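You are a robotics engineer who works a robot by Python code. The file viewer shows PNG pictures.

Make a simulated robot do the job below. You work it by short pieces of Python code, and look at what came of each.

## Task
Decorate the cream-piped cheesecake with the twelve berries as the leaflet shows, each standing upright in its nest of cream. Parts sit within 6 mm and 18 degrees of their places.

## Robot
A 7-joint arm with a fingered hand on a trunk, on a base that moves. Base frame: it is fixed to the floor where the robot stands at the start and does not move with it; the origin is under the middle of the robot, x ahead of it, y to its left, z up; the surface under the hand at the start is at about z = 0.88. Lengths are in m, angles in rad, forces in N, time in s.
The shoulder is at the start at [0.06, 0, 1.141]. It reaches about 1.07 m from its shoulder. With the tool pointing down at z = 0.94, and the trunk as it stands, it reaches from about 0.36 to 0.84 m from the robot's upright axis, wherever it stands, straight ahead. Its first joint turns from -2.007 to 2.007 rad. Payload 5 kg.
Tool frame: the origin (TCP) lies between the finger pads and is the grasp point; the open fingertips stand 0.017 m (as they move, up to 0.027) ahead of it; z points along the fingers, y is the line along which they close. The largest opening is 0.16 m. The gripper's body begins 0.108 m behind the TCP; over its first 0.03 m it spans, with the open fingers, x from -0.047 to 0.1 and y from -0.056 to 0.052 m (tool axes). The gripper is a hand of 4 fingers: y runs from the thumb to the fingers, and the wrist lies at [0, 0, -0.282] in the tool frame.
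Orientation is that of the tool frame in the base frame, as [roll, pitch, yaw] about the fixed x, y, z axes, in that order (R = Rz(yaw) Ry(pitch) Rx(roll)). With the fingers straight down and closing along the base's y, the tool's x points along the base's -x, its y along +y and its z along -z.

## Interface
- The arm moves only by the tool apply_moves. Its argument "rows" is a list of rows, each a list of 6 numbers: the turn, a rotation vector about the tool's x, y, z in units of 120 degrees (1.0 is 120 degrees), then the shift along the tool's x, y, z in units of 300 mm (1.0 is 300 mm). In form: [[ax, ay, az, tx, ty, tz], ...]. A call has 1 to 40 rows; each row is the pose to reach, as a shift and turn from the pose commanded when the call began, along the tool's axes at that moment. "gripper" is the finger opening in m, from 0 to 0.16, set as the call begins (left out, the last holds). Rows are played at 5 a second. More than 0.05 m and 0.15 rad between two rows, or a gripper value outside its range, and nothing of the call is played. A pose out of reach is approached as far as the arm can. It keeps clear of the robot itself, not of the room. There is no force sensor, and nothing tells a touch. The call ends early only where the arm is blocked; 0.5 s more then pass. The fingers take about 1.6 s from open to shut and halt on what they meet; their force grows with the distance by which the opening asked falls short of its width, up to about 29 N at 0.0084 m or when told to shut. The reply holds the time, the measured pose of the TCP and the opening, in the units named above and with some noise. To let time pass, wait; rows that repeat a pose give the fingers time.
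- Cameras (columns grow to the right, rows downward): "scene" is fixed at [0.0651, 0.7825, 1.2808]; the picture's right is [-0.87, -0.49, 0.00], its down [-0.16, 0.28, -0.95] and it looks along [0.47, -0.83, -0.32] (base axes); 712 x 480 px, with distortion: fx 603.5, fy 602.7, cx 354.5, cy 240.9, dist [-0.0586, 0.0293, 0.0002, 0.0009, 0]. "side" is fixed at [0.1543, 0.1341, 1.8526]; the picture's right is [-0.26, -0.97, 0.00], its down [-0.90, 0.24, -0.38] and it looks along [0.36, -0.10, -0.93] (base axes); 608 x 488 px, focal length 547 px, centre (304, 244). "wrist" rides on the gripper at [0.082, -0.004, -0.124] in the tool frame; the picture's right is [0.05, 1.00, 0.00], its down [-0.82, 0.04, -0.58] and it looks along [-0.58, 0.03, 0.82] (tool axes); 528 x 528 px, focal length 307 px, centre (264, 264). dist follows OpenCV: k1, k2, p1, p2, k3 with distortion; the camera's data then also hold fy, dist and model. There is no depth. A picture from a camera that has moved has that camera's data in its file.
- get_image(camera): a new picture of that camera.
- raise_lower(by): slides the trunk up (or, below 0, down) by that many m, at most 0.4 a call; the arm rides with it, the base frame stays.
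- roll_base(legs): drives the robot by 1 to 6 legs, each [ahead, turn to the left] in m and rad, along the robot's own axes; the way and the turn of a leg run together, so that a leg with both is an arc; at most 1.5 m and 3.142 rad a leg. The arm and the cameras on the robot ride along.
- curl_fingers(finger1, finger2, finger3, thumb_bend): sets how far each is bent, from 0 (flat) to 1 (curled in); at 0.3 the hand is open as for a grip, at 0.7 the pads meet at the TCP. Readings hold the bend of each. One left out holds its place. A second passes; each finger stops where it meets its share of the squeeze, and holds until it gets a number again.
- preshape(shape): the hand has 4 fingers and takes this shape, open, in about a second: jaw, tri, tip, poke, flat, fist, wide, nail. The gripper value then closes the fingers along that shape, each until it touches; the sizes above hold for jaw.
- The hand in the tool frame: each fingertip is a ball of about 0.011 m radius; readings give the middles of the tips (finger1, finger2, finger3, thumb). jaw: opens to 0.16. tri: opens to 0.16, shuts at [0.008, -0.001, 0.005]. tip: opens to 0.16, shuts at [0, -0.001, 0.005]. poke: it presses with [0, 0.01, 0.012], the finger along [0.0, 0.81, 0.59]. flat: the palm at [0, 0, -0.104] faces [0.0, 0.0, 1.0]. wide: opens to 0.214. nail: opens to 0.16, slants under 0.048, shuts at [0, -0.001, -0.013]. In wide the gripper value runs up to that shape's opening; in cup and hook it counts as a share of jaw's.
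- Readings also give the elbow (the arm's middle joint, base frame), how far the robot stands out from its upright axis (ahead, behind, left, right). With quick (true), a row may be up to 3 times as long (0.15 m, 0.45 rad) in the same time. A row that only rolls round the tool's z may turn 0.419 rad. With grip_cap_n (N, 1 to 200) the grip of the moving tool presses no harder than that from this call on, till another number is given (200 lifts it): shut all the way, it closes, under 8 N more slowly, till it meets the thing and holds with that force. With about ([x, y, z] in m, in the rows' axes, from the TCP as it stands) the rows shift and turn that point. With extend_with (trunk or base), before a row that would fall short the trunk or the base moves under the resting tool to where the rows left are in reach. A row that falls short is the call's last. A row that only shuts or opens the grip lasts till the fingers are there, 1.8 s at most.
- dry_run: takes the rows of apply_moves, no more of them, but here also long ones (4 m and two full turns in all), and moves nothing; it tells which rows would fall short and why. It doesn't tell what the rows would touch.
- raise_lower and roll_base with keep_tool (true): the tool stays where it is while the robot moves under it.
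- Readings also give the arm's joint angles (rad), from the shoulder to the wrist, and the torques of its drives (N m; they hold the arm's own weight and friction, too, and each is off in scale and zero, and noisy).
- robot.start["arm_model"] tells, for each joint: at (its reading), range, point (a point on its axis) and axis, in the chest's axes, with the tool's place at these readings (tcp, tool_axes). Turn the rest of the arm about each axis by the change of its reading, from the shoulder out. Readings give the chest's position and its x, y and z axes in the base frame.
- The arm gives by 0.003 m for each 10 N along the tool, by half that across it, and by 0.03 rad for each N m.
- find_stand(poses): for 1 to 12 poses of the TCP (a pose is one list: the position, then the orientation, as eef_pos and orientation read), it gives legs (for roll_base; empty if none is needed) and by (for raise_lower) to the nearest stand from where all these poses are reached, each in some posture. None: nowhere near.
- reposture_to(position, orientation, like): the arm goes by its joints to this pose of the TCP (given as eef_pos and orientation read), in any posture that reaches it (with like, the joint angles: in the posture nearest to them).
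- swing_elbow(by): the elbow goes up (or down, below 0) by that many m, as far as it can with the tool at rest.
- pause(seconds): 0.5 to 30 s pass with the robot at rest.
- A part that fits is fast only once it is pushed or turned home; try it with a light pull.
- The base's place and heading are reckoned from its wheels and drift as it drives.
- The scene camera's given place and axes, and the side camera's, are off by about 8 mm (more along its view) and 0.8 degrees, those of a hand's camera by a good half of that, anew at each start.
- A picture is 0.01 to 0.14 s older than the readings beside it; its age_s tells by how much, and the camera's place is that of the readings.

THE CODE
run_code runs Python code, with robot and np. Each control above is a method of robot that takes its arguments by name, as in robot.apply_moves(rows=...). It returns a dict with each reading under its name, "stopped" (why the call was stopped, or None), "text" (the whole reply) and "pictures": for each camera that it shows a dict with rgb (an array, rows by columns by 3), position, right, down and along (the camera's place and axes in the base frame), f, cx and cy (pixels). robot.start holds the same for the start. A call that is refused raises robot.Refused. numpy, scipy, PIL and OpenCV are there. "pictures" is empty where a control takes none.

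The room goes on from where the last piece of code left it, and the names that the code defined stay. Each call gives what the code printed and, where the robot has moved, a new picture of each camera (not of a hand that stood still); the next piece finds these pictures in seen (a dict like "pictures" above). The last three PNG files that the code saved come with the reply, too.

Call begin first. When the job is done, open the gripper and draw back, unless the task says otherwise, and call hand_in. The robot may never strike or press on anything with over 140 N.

Request:
begin()

```text
The code runs in /workdir/runs/start0.
t: 0.0
eef_pos: [0.4891, 0.0496, 1.1583]
orientation: [3.141, 0.001, -3.141]
finger_gap: 0.1602
shape: jaw
bend: [0.3, 0.3, 0.3, 0.3]
fingertips: [[0.0304, 0.0895, 0.0065], [-0.0004, 0.09, 0.0072], [-0.0298, 0.0902, 0.0073], [0.0002, -0.0923, 0.0042]]
joint angles: [-0.244, 0.021, -0.131, 1.873, -0.426, 1.482, -1.887]
joint torques: [1.03, -13.48, 0.47, -10.85, 0.19, 0.09, -0.05]
elbow: [0.1072, 0.0058, 1.528]
trunk travel left (down, up): [-0.75, 0.24]
robot x, y, heading: [-0.0002, -0.0008, -0.004]
stands out: [0.547, 0.302, 0.345, 0.345]
chest position: [0.0005, -0.0008, 1.1411]
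chest axes: [[1.0, 0.0, 0.0], [0.0, 1.0, -0.0001], [0.0, 0.0001, 1.0]]
at 0 s; pictures: scene, wrist, side
```

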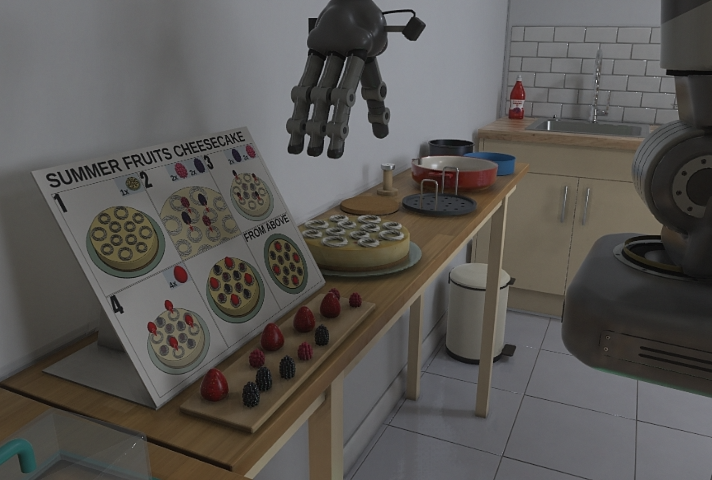

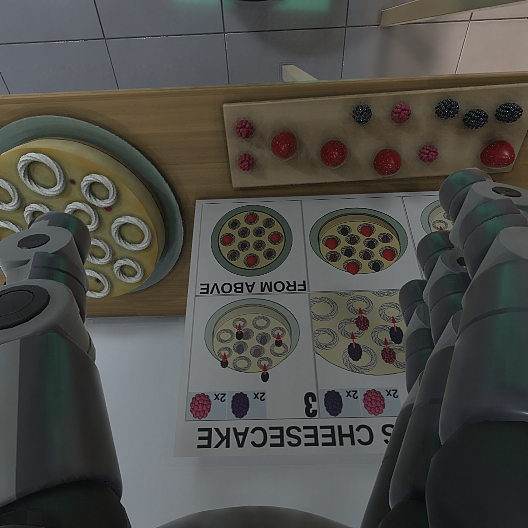

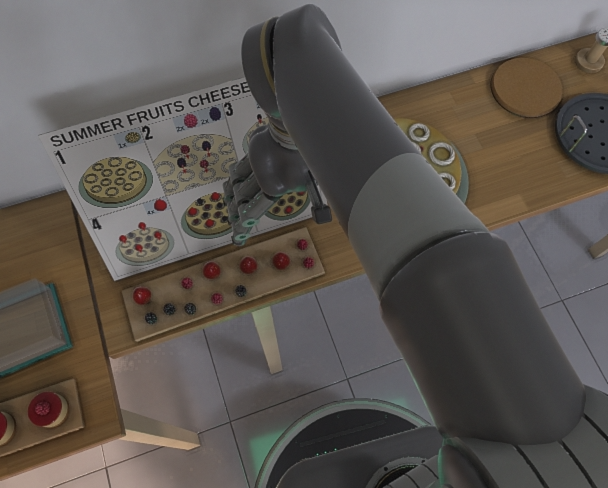

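```python
import numpy as np, cv2
from PIL import Image
print({k:(v if k!='pictures' else None) for k,v in robot.start.items()})
for c,p in robot.start['pictures'].items():
    print(c,{k:v for k,v in p.items() if k!='rgb'})
def save(rgb,name,box=None,s=3):
    im=Image.fromarray(rgb)
    if box: im=im.crop(box)
    im=im.resize((int(im.width*s),int(im.height*s)),Image.LANCZOS)
    im.save(name)
P=robot.start['pictures']
save(P['scene']['rgb'],'a.png',(20,110,440,450),3.3)
save(P['wrist']['rgb'],'b.png',(170,80,528,460),3.3)
save(P['side']['rgb'],'c.png',(30,70,350,350),4)
```

```text
{'stopped': None, 'text': 't: 0.0\neef_pos: [0.4891, 0.0496, 1.1583]\norientation: [3.141, 0.001, -3.141]\nfinger_gap: 0.1602\nshape: jaw\nbend: [0.3, 0.3, 0.3, 0.3]\nfingertips: [[0.0304, 0.0895, 0.0065], [-0.0004, 0.09, 0.0072], [-0.0298, 0.0902, 0.0073], [0.0002, -0.0923, 0.0042]]\njoint angles: [-0.244, 0.021, -0.131, 1.873, -0.426, 1.482, -1.887]\njoint torques: [1.03, -13.48, 0.47, -10.85, 0.19, 0.09, -0.05]\nelbow: [0.1072, 0.0058, 1.528]\ntrunk travel left (down, up): [-0.75, 0.24]\nrobot x, y, heading: [-0.0002, -0.0008, -0.004]\nstands out: [0.547, 0.302, 0.345, 0.345]\nchest position: [0.0005, -0.0008, 1.1411]\nchest axes: [[1.0, 0.0, 0.0], [0.0, 1.0, -0.0001], [0.0, 0.0001, 1.0]]', 't': 0.0, 'eef_pos': [0.4891, 0.0496, 1.1583], 'orientation': [3.141, 0.001, -3.141], 'finger_gap': 0.1602, 'shape': 'jaw', 'bend': [0.3, 0.3, 0.3, 0.3], 'fingertips': [[0.0304, 0.0895, 0.0065], [-0.0004, 0.09, 0.0072], [-0.0298, 0.0902, 0.0073], [0.0002, -0.0923, 0.0042]], 'joint angles': [-0.244, 0.021, -0.131, 1.873, -0.426, 1.482, -1.887], 'joint torques': [1.03, -13.48, 0.47, -10.85, 0.19, 0.09, -0.05], 'elbow': [0.1072, 0.0058, 1.528], 'trunk travel left (down, up)': [-0.75, 0.24], 'robot x, y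, heading': [-0.0002, -0.0008, -0.004], 'stands out': [0.547, 0.302, 0.345, 0.345], 'chest position': [0.0005, -0.0008, 1.1411], 'chest axes': [[1.0, 0.0, 0.0], [0.0, 1.0, -0.0001], [0.0, 0.0001, 1.0]], 'pictures': None, 'arm_model': {'at': [-0.24365, 0.02007, -0.1302, 1.87274, -0.42673, 1.48231, -1.88722], 'range': [[-1.95477, 1.95477], [-0.31416, 2.70526], [-2.56563, 2.56563], [0.03491, 2.56563], [-2.86234, 2.86234], [-2.86234, 2.86234], [-3.00197, 3.00197]], 'point': [[0.06, -0.0001, -0.0999], [0.06, -0.0001, 0.0001], [0.0622, 0.0005, 0.1161], [0.1068, 0.0063, 0.3861], [0.2378, 0.0212, 0.3838], [0.4898, 0.0497, 0.2992], [0.4898, 0.0497, 0.2292]], 'axis': [[0.0, 0.0001, -1.0], [-0.2413, 0.9704, 0.0001], [0.0195, 0.0048, 0.9998], [-0.1133, 0.9936, -0.0026], [0.9426, 0.1067, -0.3163], [0.2696, 0.8229, -0.5002], [0.0001, -0.0001, -1.0]], 'slides': [False, False, False, False, False, False, False], 'tcp': [0.4898, 0.0497, 0.0175], 'tool_axes': [[-1.0, 0.0001, -0.0001], [0.0001, 1.0, -0.0001], [0.0001, -0.0001, -1.0]]}}
scene {'position': array([0.0651, 0.7825, 1.2808]), 'right': array([-0.8705, -0.4921,  0.    ]), 'down': array([-0.1562,  0.2763, -0.9483]), 'along': array([ 0.4667, -0.8255, -0.3174]), 'f': 603.5, 'cx': 354.5, 'cy': 240.9, 'fy': 602.7, 'dist': array([-0.0586,  0.0293,  0.0002,  0.0009,  0.    ]), 'model': 'radial', 'age_s': 0.111}
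wrist {'position': array([0.409 , 0.0449, 1.2825]), 'right': array([-5.050e-02,  9.988e-01,  7.000e-04]), 'down': array([0.8151, 0.0407, 0.5779]), 'along': array([ 0.5771,  0.0297, -0.8161]), 'f': 307.2, 'cx': 264.0, 'cy': 264.0, 'age_s': 0.109}
side {'position': array([0.1543, 0.1341, 1.8526]), 'right': array([-0.2574, -0.9663,  0.    ]), 'down': array([-0.8953,  0.2384, -0.3763]), 'along': array([ 0.3637, -0.0969, -0.9265]), 'f': 547.4, 'cx': 304.0, 'cy': 244.0, 'age_s': 0.095}
at 0 s; pictures: a.png, b.png, c.png
```

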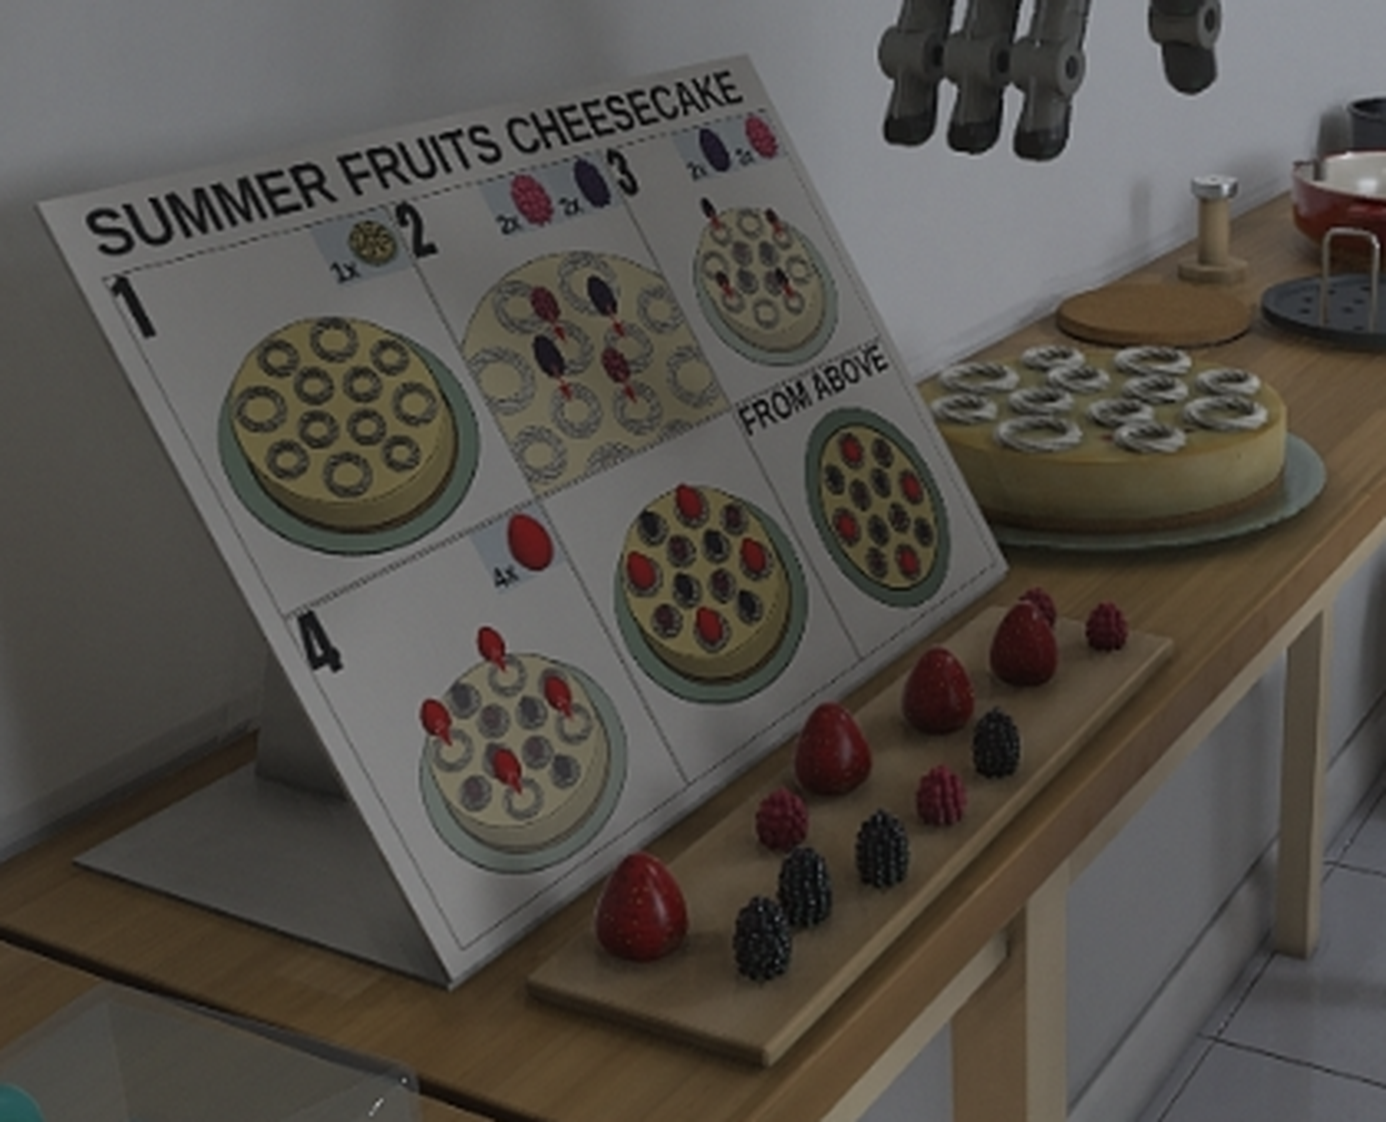

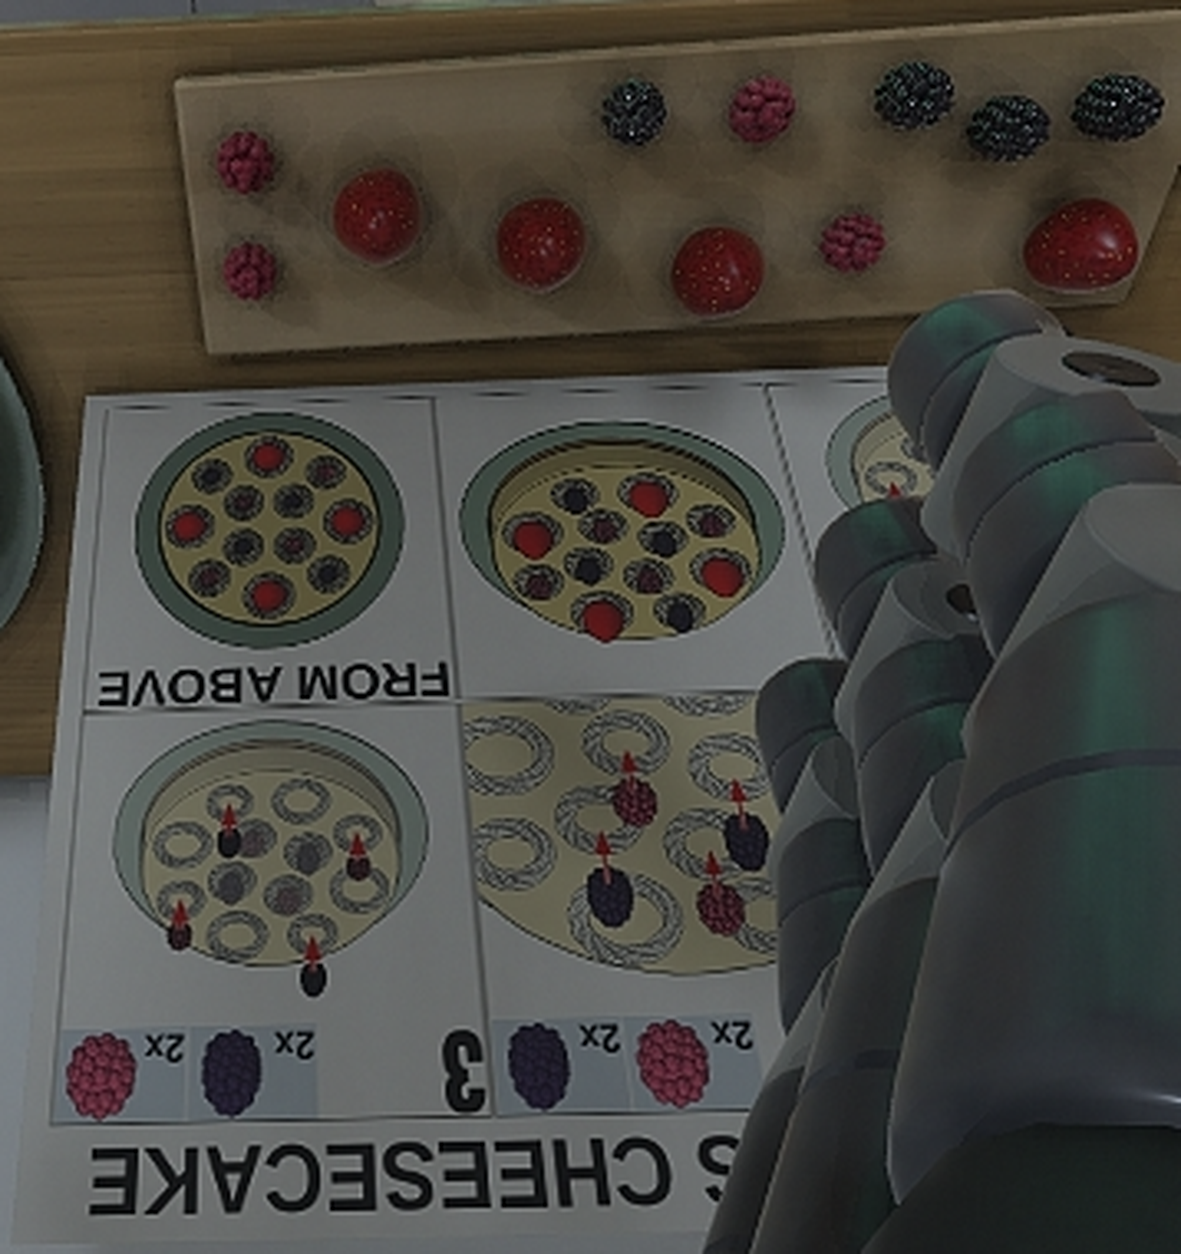

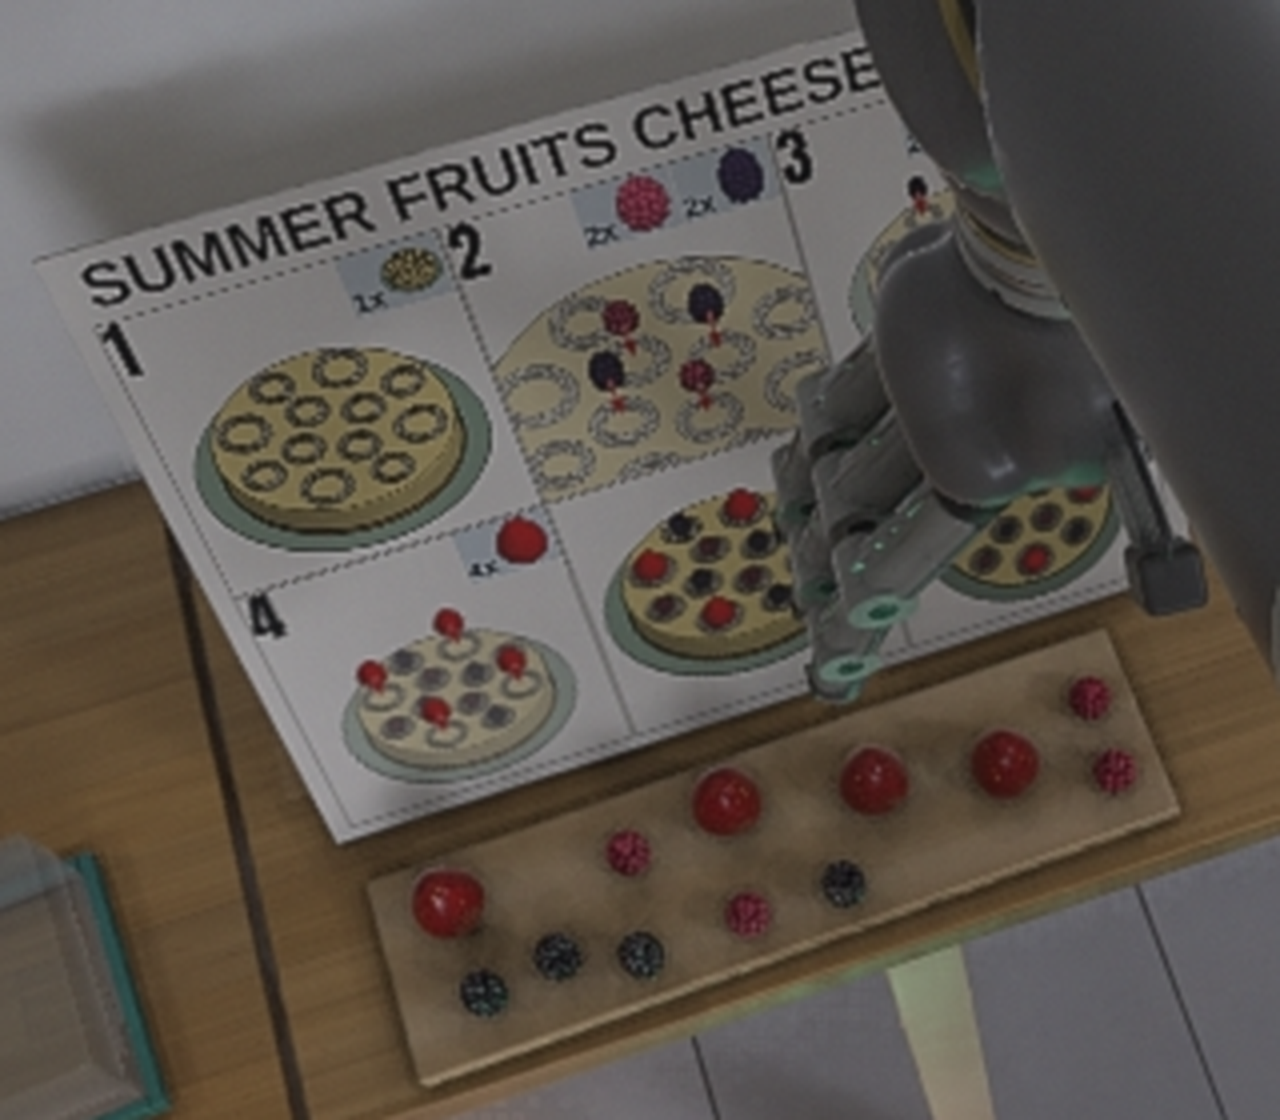

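```python
from scipy.spatial.transform import Rotation as Rot
from scipy.optimize import least_squares
np.set_printoptions(precision=4,suppress=True,linewidth=150)
def ray(p,uv):
    u,v=uv
    if 'dist' in p:
        K=np.array([[p['f'],0,p['cx']],[0,p.get('fy',p['f']),p['cy']],[0,0,1]])
        x,y=cv2.undistortPoints(np.array([[[u,v]]],float),K,np.array(p['dist'])).ravel()
    else: x,y=(u-p['cx'])/p['f'],(v-p['cy'])/p['f']
    d=x*p['right']+y*p['down']+p['along']
    return np.array(p['position']),d/np.linalg.norm(d)
def onz(p,uv,z):
    o,d=ray(p,uv); return o+d*(z-o[2])/d[2]
def proj(p,X):
    X=np.atleast_2d(X)-p['position']
    c=np.stack([X@p['right'],X@p['down'],X@p['along']],1)
    K=np.array([[p['f'],0,p['cx']],[0,p.get('fy',p['f']),p['cy']],[0,0,1]])
    return cv2.projectPoints(c,np.zeros(3),np.zeros(3),K,np.array(p.get('dist',np.zeros(5)),float))[0].reshape(-1,2)
def tri(obs):
    A=np.zeros((3,3));b=np.zeros(3)
    for p,uv in obs:
        o,d=ray(p,uv);M=np.eye(3)-np.outer(d,d);A+=M;b+=M@o
    X=np.linalg.solve(A,b)
    return X,[np.round(proj(p,X)[0]-uv,1) for p,uv in obs]
sc=lambda u,v:(20+u/3.3,110+v/3.3)
wr=lambda u,v:(170+u/3.3,80+v/3.3)
sd=lambda u,v:(30+u/4,70+v/4)
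pts={'S1':((641,908),(1081,244),(449,903)),'S2':((833,750),(717,270),(727,802)),'S3':((938,692),(541,242),(874,781)),'S4':((1023,645),(376,215),(1005,764)),
'B1':((762,938),(1118,106),(484,993)),'B2':((805,886),(1008,128),(558,957)),'B3':((882,848),(914,95),(641,955)),'B4':((996,743),(633,112),(843,883)),
'R1':((782,819),(852,241),(628,853)),'R2':((941,795),(761,109),(747,914)),'R3':((1106,626),(245,161),(1114,771)),'R4':((1036,608),(250,271),(1089,697))}
B0={}
for k,(a,b,c) in pts.items():
    B0[k],e=tri([(P['scene'],sc(*a)),(P['wrist'],wr(*b)),(P['side'],sd(*c))]);print(k,B0[k],e)
print('leaf BL',tri([(P['scene'],sc(450,985)),(P['side'],sd(340,843))]))
print('leaf TL',tri([(P['scene'],sc(38,204)),(P['side'],sd(35,260))]))
print('leaf BR',tri([(P['scene'],sc(1008,570)),(P['wrist'],wr(86,396))]))
print('leaf TR',tri([(P['scene'],sc(748,55)),(P['wrist'],(174,457))]))
print('board',tri([(P['scene'],sc(1172,640)),(P['wrist'],wr(175,80)),(P['side'],sd(1180,812))]))
print('board',tri([(P['scene'],sc(768,1048)),(P['side'],sd(422,1083))]))
print('cake',onz(P['scene'],(355,232),0.935))
```

```text
S1 [0.503  0.3382 0.902 ] [array([-0.6,  1.3]), array([3.3, 2. ]), array([2.7, 0.5])]
S2 [0.5185 0.2071 0.9011] [array([-1.1,  0.7]), array([3.3, 1.3]), array([2.9, 0.4])]
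S3 [0.5118 0.1397 0.9005] [array([-0.6,  0.5]), array([3.4, 1.3]), array([2.8, 0.2])]
S4 [0.5053 0.0789 0.9001] [array([-0. ,  0.4]), array([4. , 1.2]), array([ 2.8, -0.3])]
B1 [0.4574 0.3295 0.9002] [array([-1.3,  0.9]), array([3.5, 2.1]), array([3. , 0.9])]
B2 [0.4657 0.2949 0.8999] [array([-1.4,  0.9]), array([3.5, 1.6]), array([3. , 0.7])]
B3 [0.4573 0.2587 0.8994] [array([-1.1,  0.9]), array([3.7, 1.8]), array([3.1, 0.6])]
B4 [0.4674 0.164  0.8983] [array([-1. ,  0.4]), array([3.6, 1.5]), array([3. , 0.5])]
R1 [0.5069 0.2561 0.8966] [array([-1.4,  0.7]), array([3.2, 1.5]), array([3. , 0.7])]
R2 [0.4647 0.2091 0.8962] [array([-1.2,  0.6]), array([3.7, 1.7]), array([3.2, 0.6])]
R3 [0.49   0.0305 0.8949] [array([-0.6, -0.1]), array([3.9, 0.9]), array([2.8, 0.1])]
R4 [0.528  0.0326 0.8969] [array([-0.9, -0.1]), array([3.4, 0.6]), array([2.7, 0.2])]
leaf BL (array([0.5493, 0.3885, 0.8871]), [array([-2.8, -1. ]), array([1.3, 1.2])])
leaf TL (array([0.7001, 0.3972, 1.1481]), [array([-5. , -2.9]), array([3.6, 2.4])])
leaf BR (array([ 0.5897, -0.0416,  0.8773]), [array([-0.2, -0.1]), array([-0.1, -0.2])])
leaf TR (array([ 0.7359, -0.0264,  1.1441]), [array([-1.1, -2.1]), array([-0.1, -4.8])])
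board (array([0.4672, 0.005 , 0.8827]), [array([-0.1, -0.1]), array([4.1, 1.1]), array([ 2.6, -0.1])])
board (array([0.4269, 0.3673, 0.8924]), [array([-2.6, -0.9]), array([1.1, 1.2])])
cake [ 0.5988 -0.1635  0.935 ]
at 0 s; pictures: none, as the robot has not moved
```

```python
R0=np.array([[-1.,0,0],[0,1,0],[0,0,-1]])
cmd={'p':np.array([0.4898,0.0497,1.1586]),'R':R0.copy()}
last={}
def meas(r):
    return np.array(r['eef_pos']),Rot.from_euler('xyz',r['orientation']).as_matrix()
def rows_for(wps,step=0.04,astep=0.12):
    p0,Rs=cmd['p'],cmd['R'];rows=[];pa,Ra=p0,Rs
    for w in wps:
        pb,Rb=np.array(w[0],float),(w[1] if w[1] is not None else Ra)
        st=w[2] if len(w)>2 else step
        rv=Rot.from_matrix(Ra.T@Rb).as_rotvec()
        n=max(1,int(np.ceil(max(np.linalg.norm(pb-pa)/st,np.linalg.norm(rv)/astep)-1e-6)))
        for i in range(1,n+1):
            p=pa+(pb-pa)*i/n;R=Ra@Rot.from_rotvec(rv*i/n).as_matrix()
            rows.append(list(Rot.from_matrix(Rs.T@R).as_rotvec()/np.radians(120))+list(Rs.T@(p-p0)/0.3))
        pa,Ra=pb,Rb
    return [[float(x) for x in r] for r in rows],pa,Ra
def path(wps,step=0.04,astep=0.12,hold=0,quiet=False,**kw):
    rows,pe,Re=rows_for(wps,step,astep)
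    rows+= [rows[-1]]*hold
    r=robot.apply_moves(rows=rows,**kw)
    last['r']=r
    p,R=meas(r)
    ep=p-pe;er=np.linalg.norm(Rot.from_matrix(Re.T@R).as_rotvec())
    if r['stopped'] or np.linalg.norm(ep)>0.005:
        print('!!',r['stopped'],r['text']); cmd['p'],cmd['R']=p,R
        raise RuntimeError('move fell short')
    cmd['p'],cmd['R']=pe,Re
    if not quiet: print('t',r['t'],'at',p,'err mm',np.round(ep*1000,1),'ang %.3f'%er,'gap',r['finger_gap'])
    return r
def go(p,R=None,**kw): return path([(p,R)],**kw)
def Rz(deg): return Rot.from_euler('z',deg,degrees=True).as_matrix()
def Ry(deg): return Rot.from_euler('y',deg,degrees=True).as_matrix()
def Rx(deg): return Rot.from_euler('x',deg,degrees=True).as_matrix()
def pic(c):
    r=robot.get_image(camera=c);last['r']=r;return r['pictures'][c]
r=robot.preshape(shape='tip');print(r['text'])
r=go([0.49,-0.17,1.16]);print(r['text'], r['pictures'].keys())
```

```text
t: 0.9
eef_pos: [0.4891, 0.0496, 1.1583]
orientation: [3.141, 0.001, -3.141]
finger_gap: 0.1602
shape: tip
bend: [0.02, 0.3, 0.02, 0.25]
fingertips: [[0.0302, 0.1238, -0.0143], [-0.0004, 0.09, 0.0072], [-0.0304, 0.124, -0.0143], [0.0001, -0.0925, 0.0039]]
joint angles: [-0.244, 0.021, -0.131, 1.873, -0.426, 1.482, -1.887]
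joint torques: [1.2, -13.37, 0.28, -11.02, 0.24, 0.12, -0.09]
elbow: [0.1072, 0.0058, 1.528]
trunk travel left (down, up): [-0.75, 0.24]
robot x, y, heading: [-0.0002, -0.0008, -0.004]
stands out: [0.547, 0.302, 0.345, 0.345]
chest position: [0.0006, -0.0008, 1.1411]
chest axes: [[1.0, 0.0, 0.0], [0.0, 1.0, -0.0001], [0.0, 0.0001, 1.0]]
t 2.6 at [ 0.4901 -0.1706  1.1598] err mm [ 0.1 -0.6 -0.2] ang 0.005 gap 0.1602
t: 2.6
eef_pos: [0.4901, -0.1706, 1.1598]
orientation: [3.137, -0.001, -3.141]
finger_gap: 0.1602
shape: tip
bend: [0.02, 0.3, 0.02, 0.3]
fingertips: [[0.0302, 0.1238, -0.0143], [0.0, 0.0899, 0.0059], [-0.0304, 0.124, -0.0143], [0.0001, -0.0925, 0.0039]]
joint angles: [0.044, 0.101, -0.361, 1.782, -0.396, 1.506, -2.426]
joint torques: [1.13, -15.04, 0.0, -10.42, 0.21, 0.09, -0.07]
elbow: [0.135, -0.0153, 1.5231]
joints allow a turn about the tool's z of: [5.411, -0.524]
trunk travel left (down, up): [-0.75, 0.24]
robot x, y, heading: [-0.0002, -0.0008, -0.004]
stands out: [0.557, 0.302, 0.345, 0.345]
chest position: [0.0005, -0.0007, 1.1411]
chest axes: [[1.0, 0.0, 0.0], [0.0, 1.0, -0.0001], [0.0, 0.0001, 1.0]] dict_keys([])
at 3 s; pictures: scene, wrist, side
```

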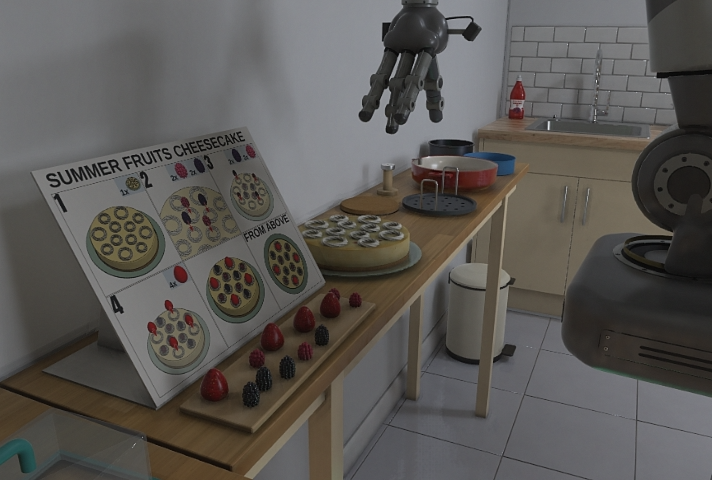

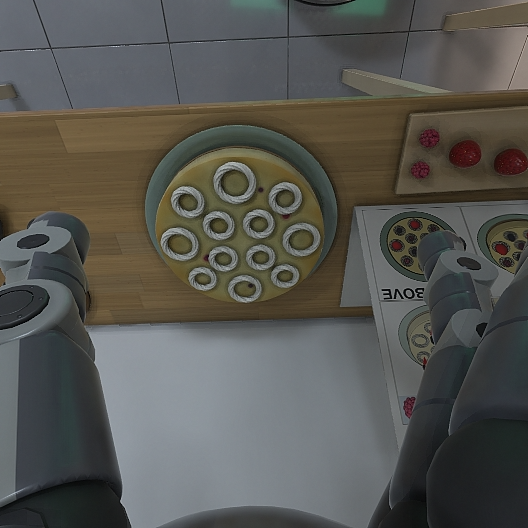

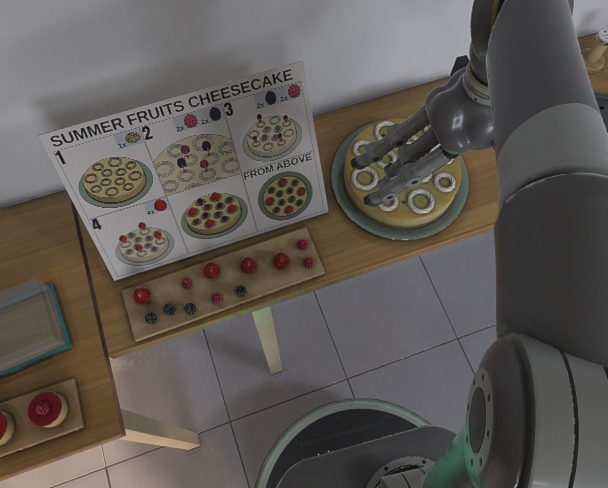

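```python
V={}
V['c0']=seen['wrist']
V['s0']=P['wrist']
go([0.56,-0.19,1.05]);V['c1']=pic('wrist')
save(V['c1']['rgb'],'a.png',(90,40,440,390),3.5)
go([0.62,-0.22,1.02]);V['c2']=pic('wrist')
save(V['c2']['rgb'],'b.png',None,2.2)
go([0.50,-0.22,1.02]);V['c3']=pic('wrist')
save(V['c3']['rgb'],'c.png',None,2.2)
```

```text
t 3.9 at [ 0.5582 -0.1904  1.0486] err mm [-1.8 -0.4 -1.4] ang 0.003 gap 0.1602
t 4.9 at [ 0.6211 -0.2205  1.0199] err mm [ 1.1 -0.5 -0.1] ang 0.002 gap 0.1602
t 6.0 at [ 0.4998 -0.2199  1.0195] err mm [-0.2  0.1 -0.5] ang 0.005 gap 0.1602
at 6 s; pictures: scene, wrist, side, a.png, b.png, c.png
```

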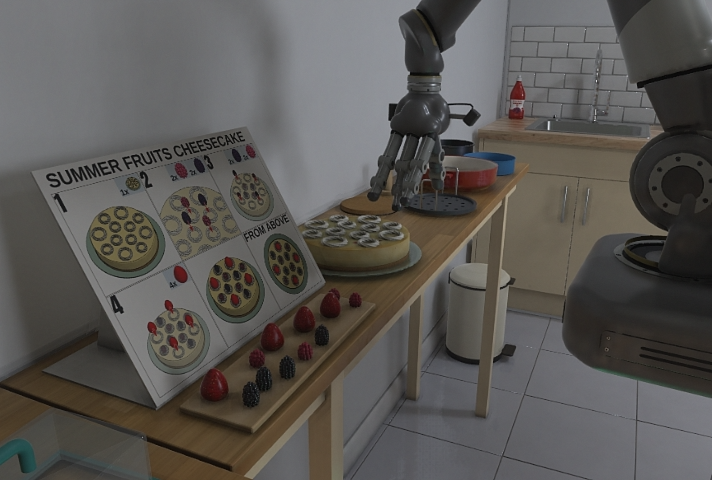

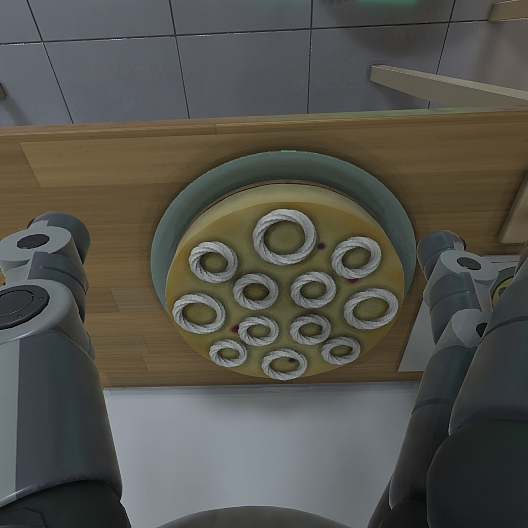

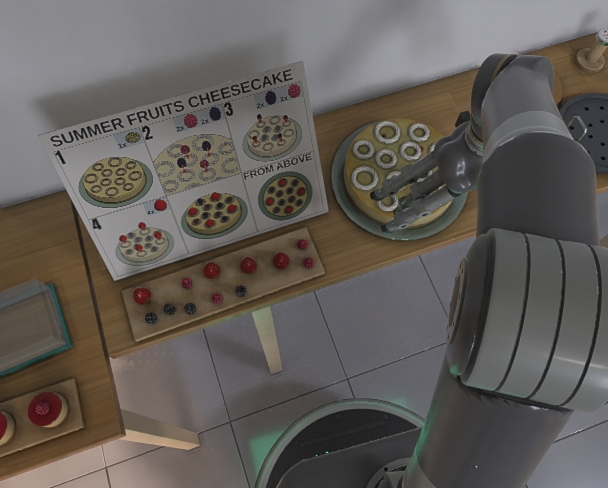

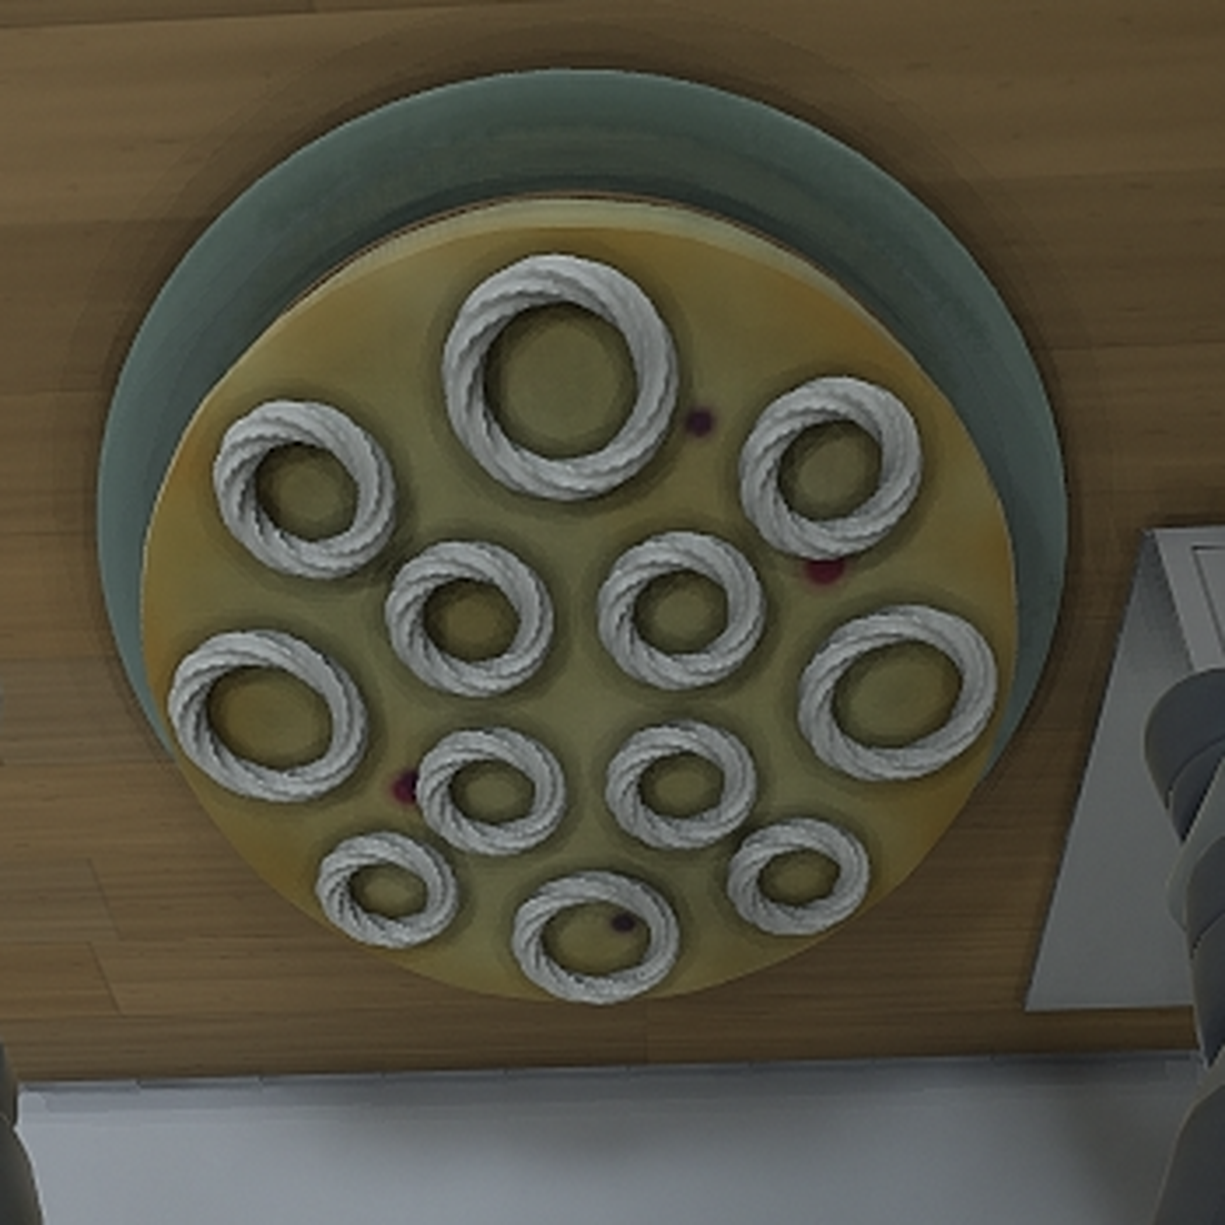

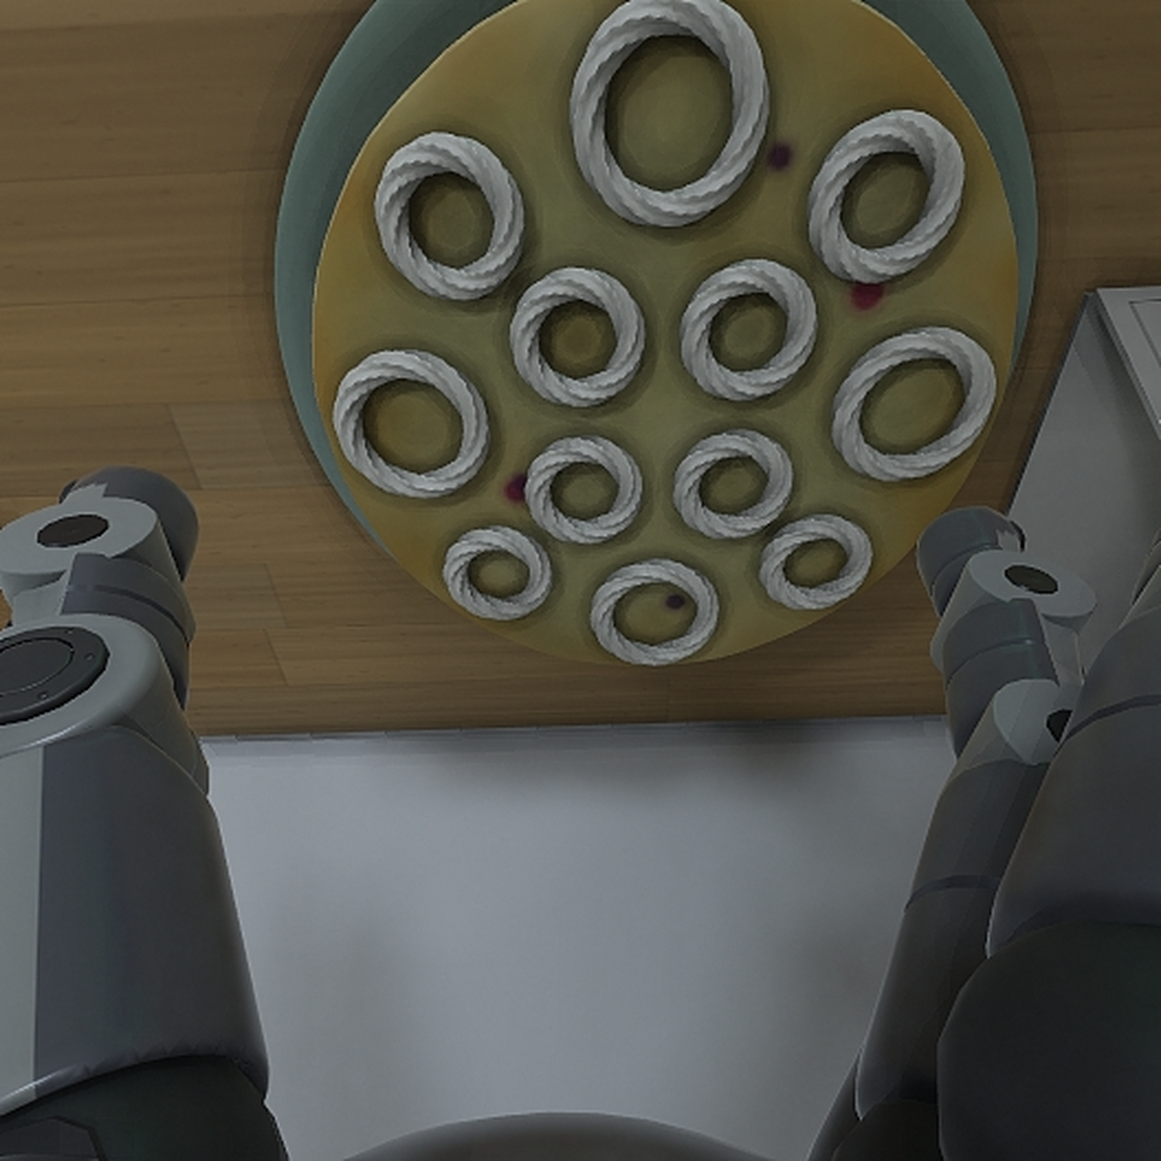

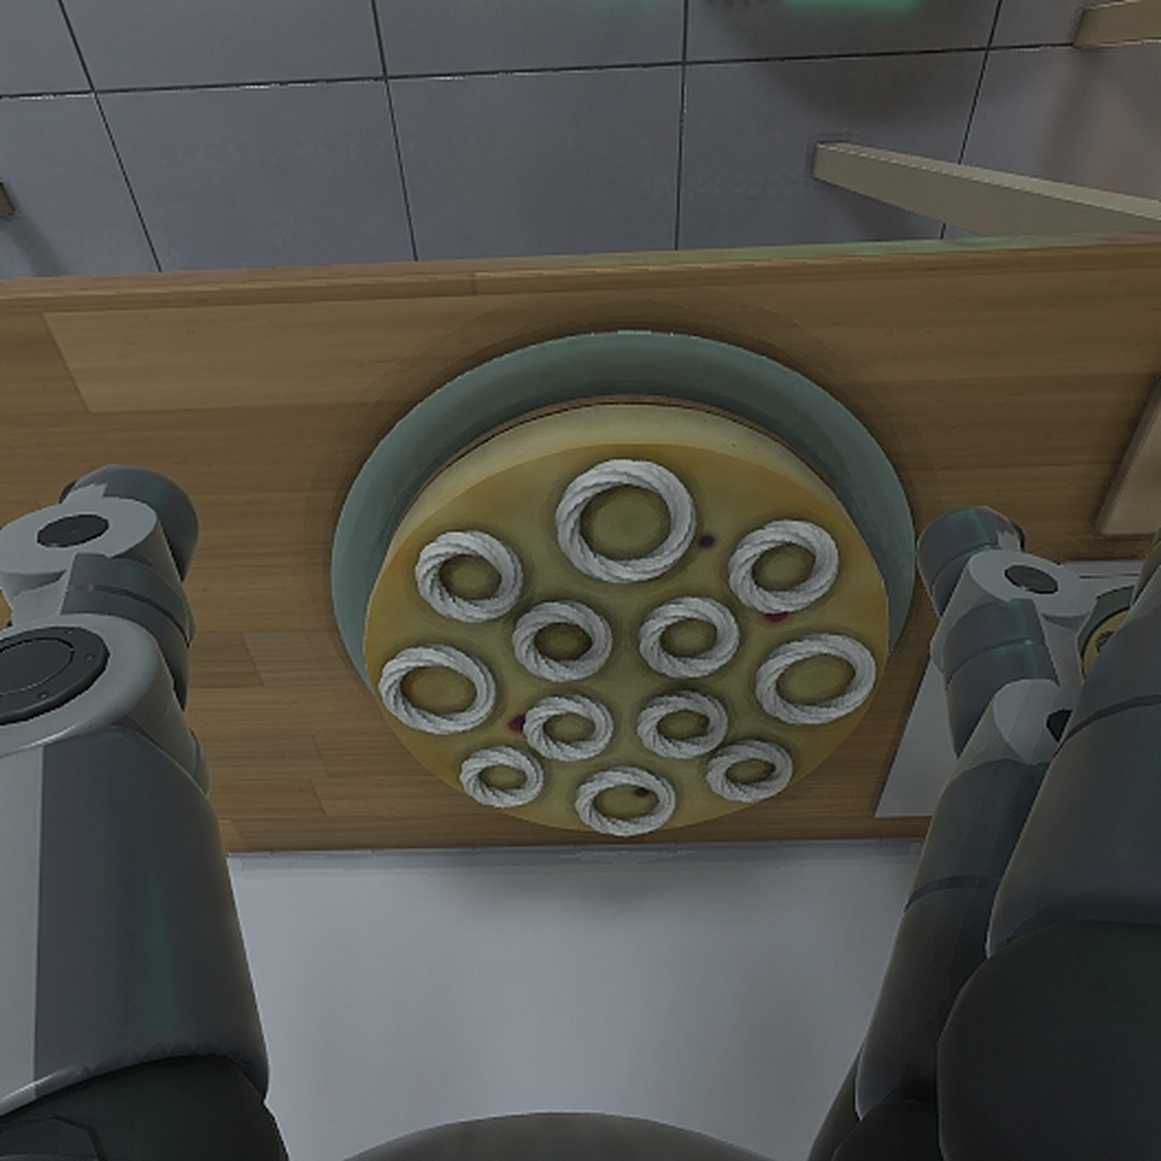

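```python
print('wall/table edge',onz(V['c2'],(260,332),0.875),onz(V['c3'],(260,384),0.875))
def view(name,n=3):
    robot.pause(seconds=0.5)
    ps=[];rs=[]
    for i in range(n):
        p=pic('wrist');ps.append(p);rs.append(last['r'])
    q=dict(ps[-1])
    q['rgb']=np.mean([p['rgb'] for p in ps],0).round().astype(np.uint8)
    q['tp']=np.mean([r['eef_pos'] for r in rs],0)
    q['tR']=Rot.from_euler('xyz',[r['orientation'] for r in rs]).mean().as_matrix()
    for k in ['position','right','down','along']: q[k]=np.mean([p[k] for p in ps],0)
    q['all']=[(r['eef_pos'],r['orientation'],p['position']) for r,p in zip(rs,ps)]
    q['tips']=np.array(rs[-1]['fingertips']);q['gap']=rs[-1]['finger_gap']
    V[name]=q;return q
q=view('k0');print(q['all'])
go([0.57,-0.21,1.04]);view('k1')
go([0.56,-0.21,1.06],Rz(-45)@R0);view('k2')
go([0.55,-0.21,1.06],Rz(-90)@R0);view('k3')
print(last['r']['text'])
```

```text
wall/table edge [ 0.8338 -0.2162  0.875 ] [ 0.8286 -0.2085  0.875 ]
Traceback (most recent call last):
  File "code5", line 16, in <module>
    q=view('k0');print(q['all'])
  File "code5", line 10, in view
    q['tp']=np.mean([r['eef_pos'] for r in rs],0)
                     ~^^^^^^^^^^^
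KeyError: 'eef_pos'
at 6 s; pictures: scene, wrist, side
```

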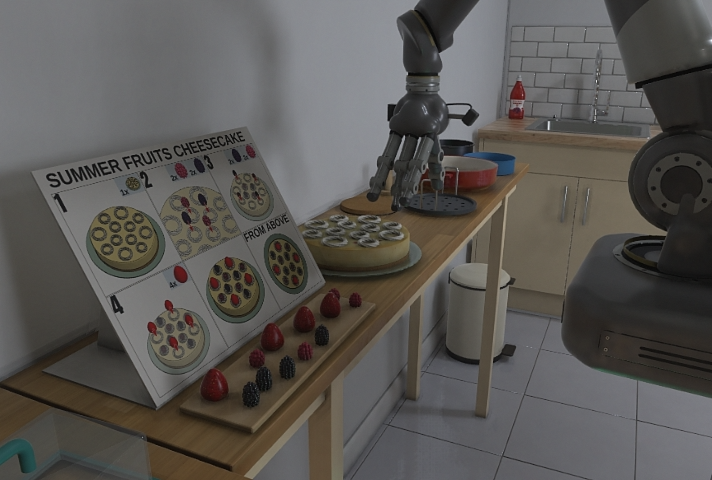

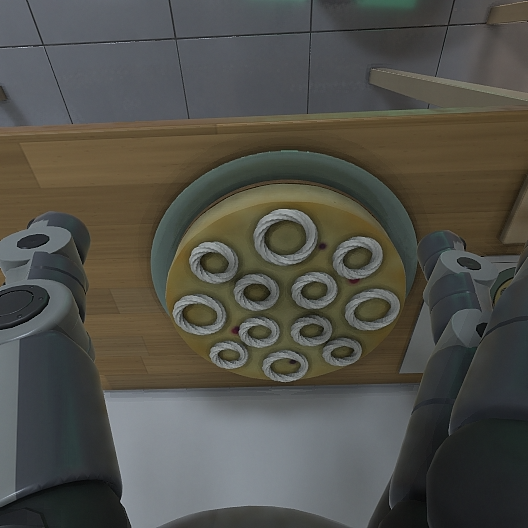

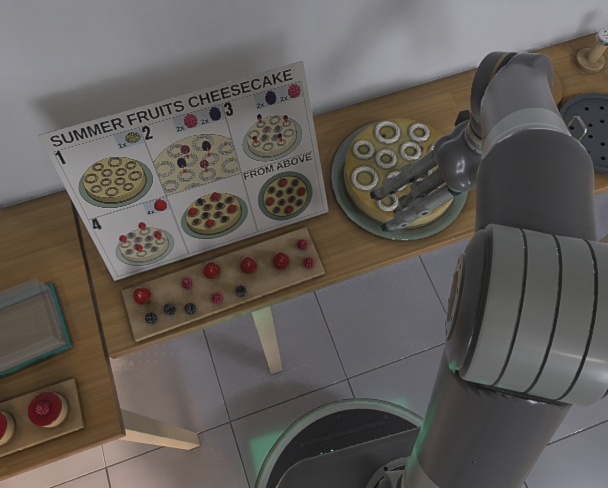

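```python
print(last['r'].keys(), last['r']['text'])
def view(name,n=2,wait=0.5):
    robot.pause(seconds=wait)
    r=robot.pause(seconds=0.5);last['s']=r
    ps=[pic('wrist') for i in range(n)]
    q=dict(ps[-1])
    q['rgb']=np.mean([p['rgb'] for p in ps],0).round().astype(np.uint8)
    q['tp'],q['tR']=meas(r)
    q['cp'],q['cR']=cmd['p'].copy(),cmd['R'].copy()
    for k in ['position','right','down','along']: q[k]=np.mean([p[k] for p in ps],0)
    q['all']=[(p['position'],p['along']) for p in ps]
    q['tips']=np.array(r['fingertips']);q['gap']=r['finger_gap']
    V[name]=q;return q
def chk(q):
    print(q['tp'],q['tp']-q['cp'],Rot.from_matrix(q['cR'].T@q['tR']).as_rotvec(),'cam in tool',q['tR'].T@(q['position']-q['tp']),q['tR'].T@q['along'],q['tR'].T@q['right'])
q=view('k0');print(q['all']);chk(q)
go([0.57,-0.21,1.04]);chk(view('k1'))
go([0.56,-0.21,1.06],Rz(-45)@R0);chk(view('k2'))
go([0.56,-0.21,1.06],Rz(-90)@R0);chk(view('k3'))
print(last['s']['text'])
```

```text
dict_keys(['stopped', 'text', 'taken', 'pictures']) taken
[(array([ 0.4189, -0.2245,  1.1434]), array([ 0.5763,  0.0297, -0.8167])), (array([ 0.4189, -0.2245,  1.1434]), array([ 0.5763,  0.0297, -0.8167]))]
[ 0.5    -0.2203  1.0197] [ 0.     -0.0003 -0.0003] [ 0.0016 -0.     -0.0006] cam in tool [ 0.0811 -0.0043 -0.1237] [-0.5763  0.0307  0.8167] [ 0.0514  0.9987 -0.0013]
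t 8.4 at [ 0.5694 -0.2104  1.04  ] err mm [-0.6 -0.4  0. ] ang 0.002 gap 0.1602
[ 0.5697 -0.21    1.0398] [-0.0003  0.     -0.0002] [ 0.0016 -0.     -0.0006] cam in tool [ 0.0805 -0.0052 -0.1238] [-0.5759  0.03    0.817 ] [ 0.0513  0.9987 -0.0004]
t 11.2 at [ 0.5608 -0.2107  1.0585] err mm [ 0.8 -0.7 -1.5] ang 0.001 gap 0.1602
[ 0.5607 -0.2108  1.0584] [ 0.0007 -0.0008 -0.0016] [-0.0006 -0.001  -0.0048] cam in tool [ 0.0814 -0.0038 -0.1241] [-0.5771  0.0279  0.8161] [0.0492 0.9988 0.0006]
t 14.0 at [ 0.5607 -0.2105  1.0589] err mm [ 0.7 -0.5 -1.1] ang 0.006 gap 0.1602
[ 0.5606 -0.2105  1.0588] [ 0.0006 -0.0005 -0.0012] [-0.0006 -0.002  -0.0012] cam in tool [ 0.0821 -0.0044 -0.1247] [-0.5772  0.0282  0.8161] [0.05   0.9988 0.0008]
t: 15.0
eef_pos: [0.5606, -0.2105, 1.0588]
orientation: [3.141, 0.002, 1.572]
finger_gap: 0.1602
shape: tip
bend: [0.02, 0.3, 0.02, 0.3]
fingertips: [[0.0302, 0.1238, -0.0143], [0.0, 0.0899, 0.0059], [-0.0304, 0.124, -0.0143], [0.0001, -0.0925, 0.0039]]
joint angles: [-0.133, 0.442, -0.681, 1.684, -0.07, 1.325, -1.005]
joint torques: [1.16, -20.27, -3.72, -10.33, 0.25, -0.01, -0.1]
elbow: [0.2547, -0.0017, 1.4779]
trunk travel left (down, up): [-0.75, 0.24]
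robot x, y, heading: [-0.0002, -0.0008, -0.004]
stands out: [0.699, 0.302, 0.345, 0.345]
chest position: [0.0006, -0.0009, 1.1409]
chest axes: [[1.0, 0.0, -0.0001], [0.0, 1.0, 0.0], [0.0001, 0.0, 1.0]]
at 15 s; pictures: scene, wrist, side
```

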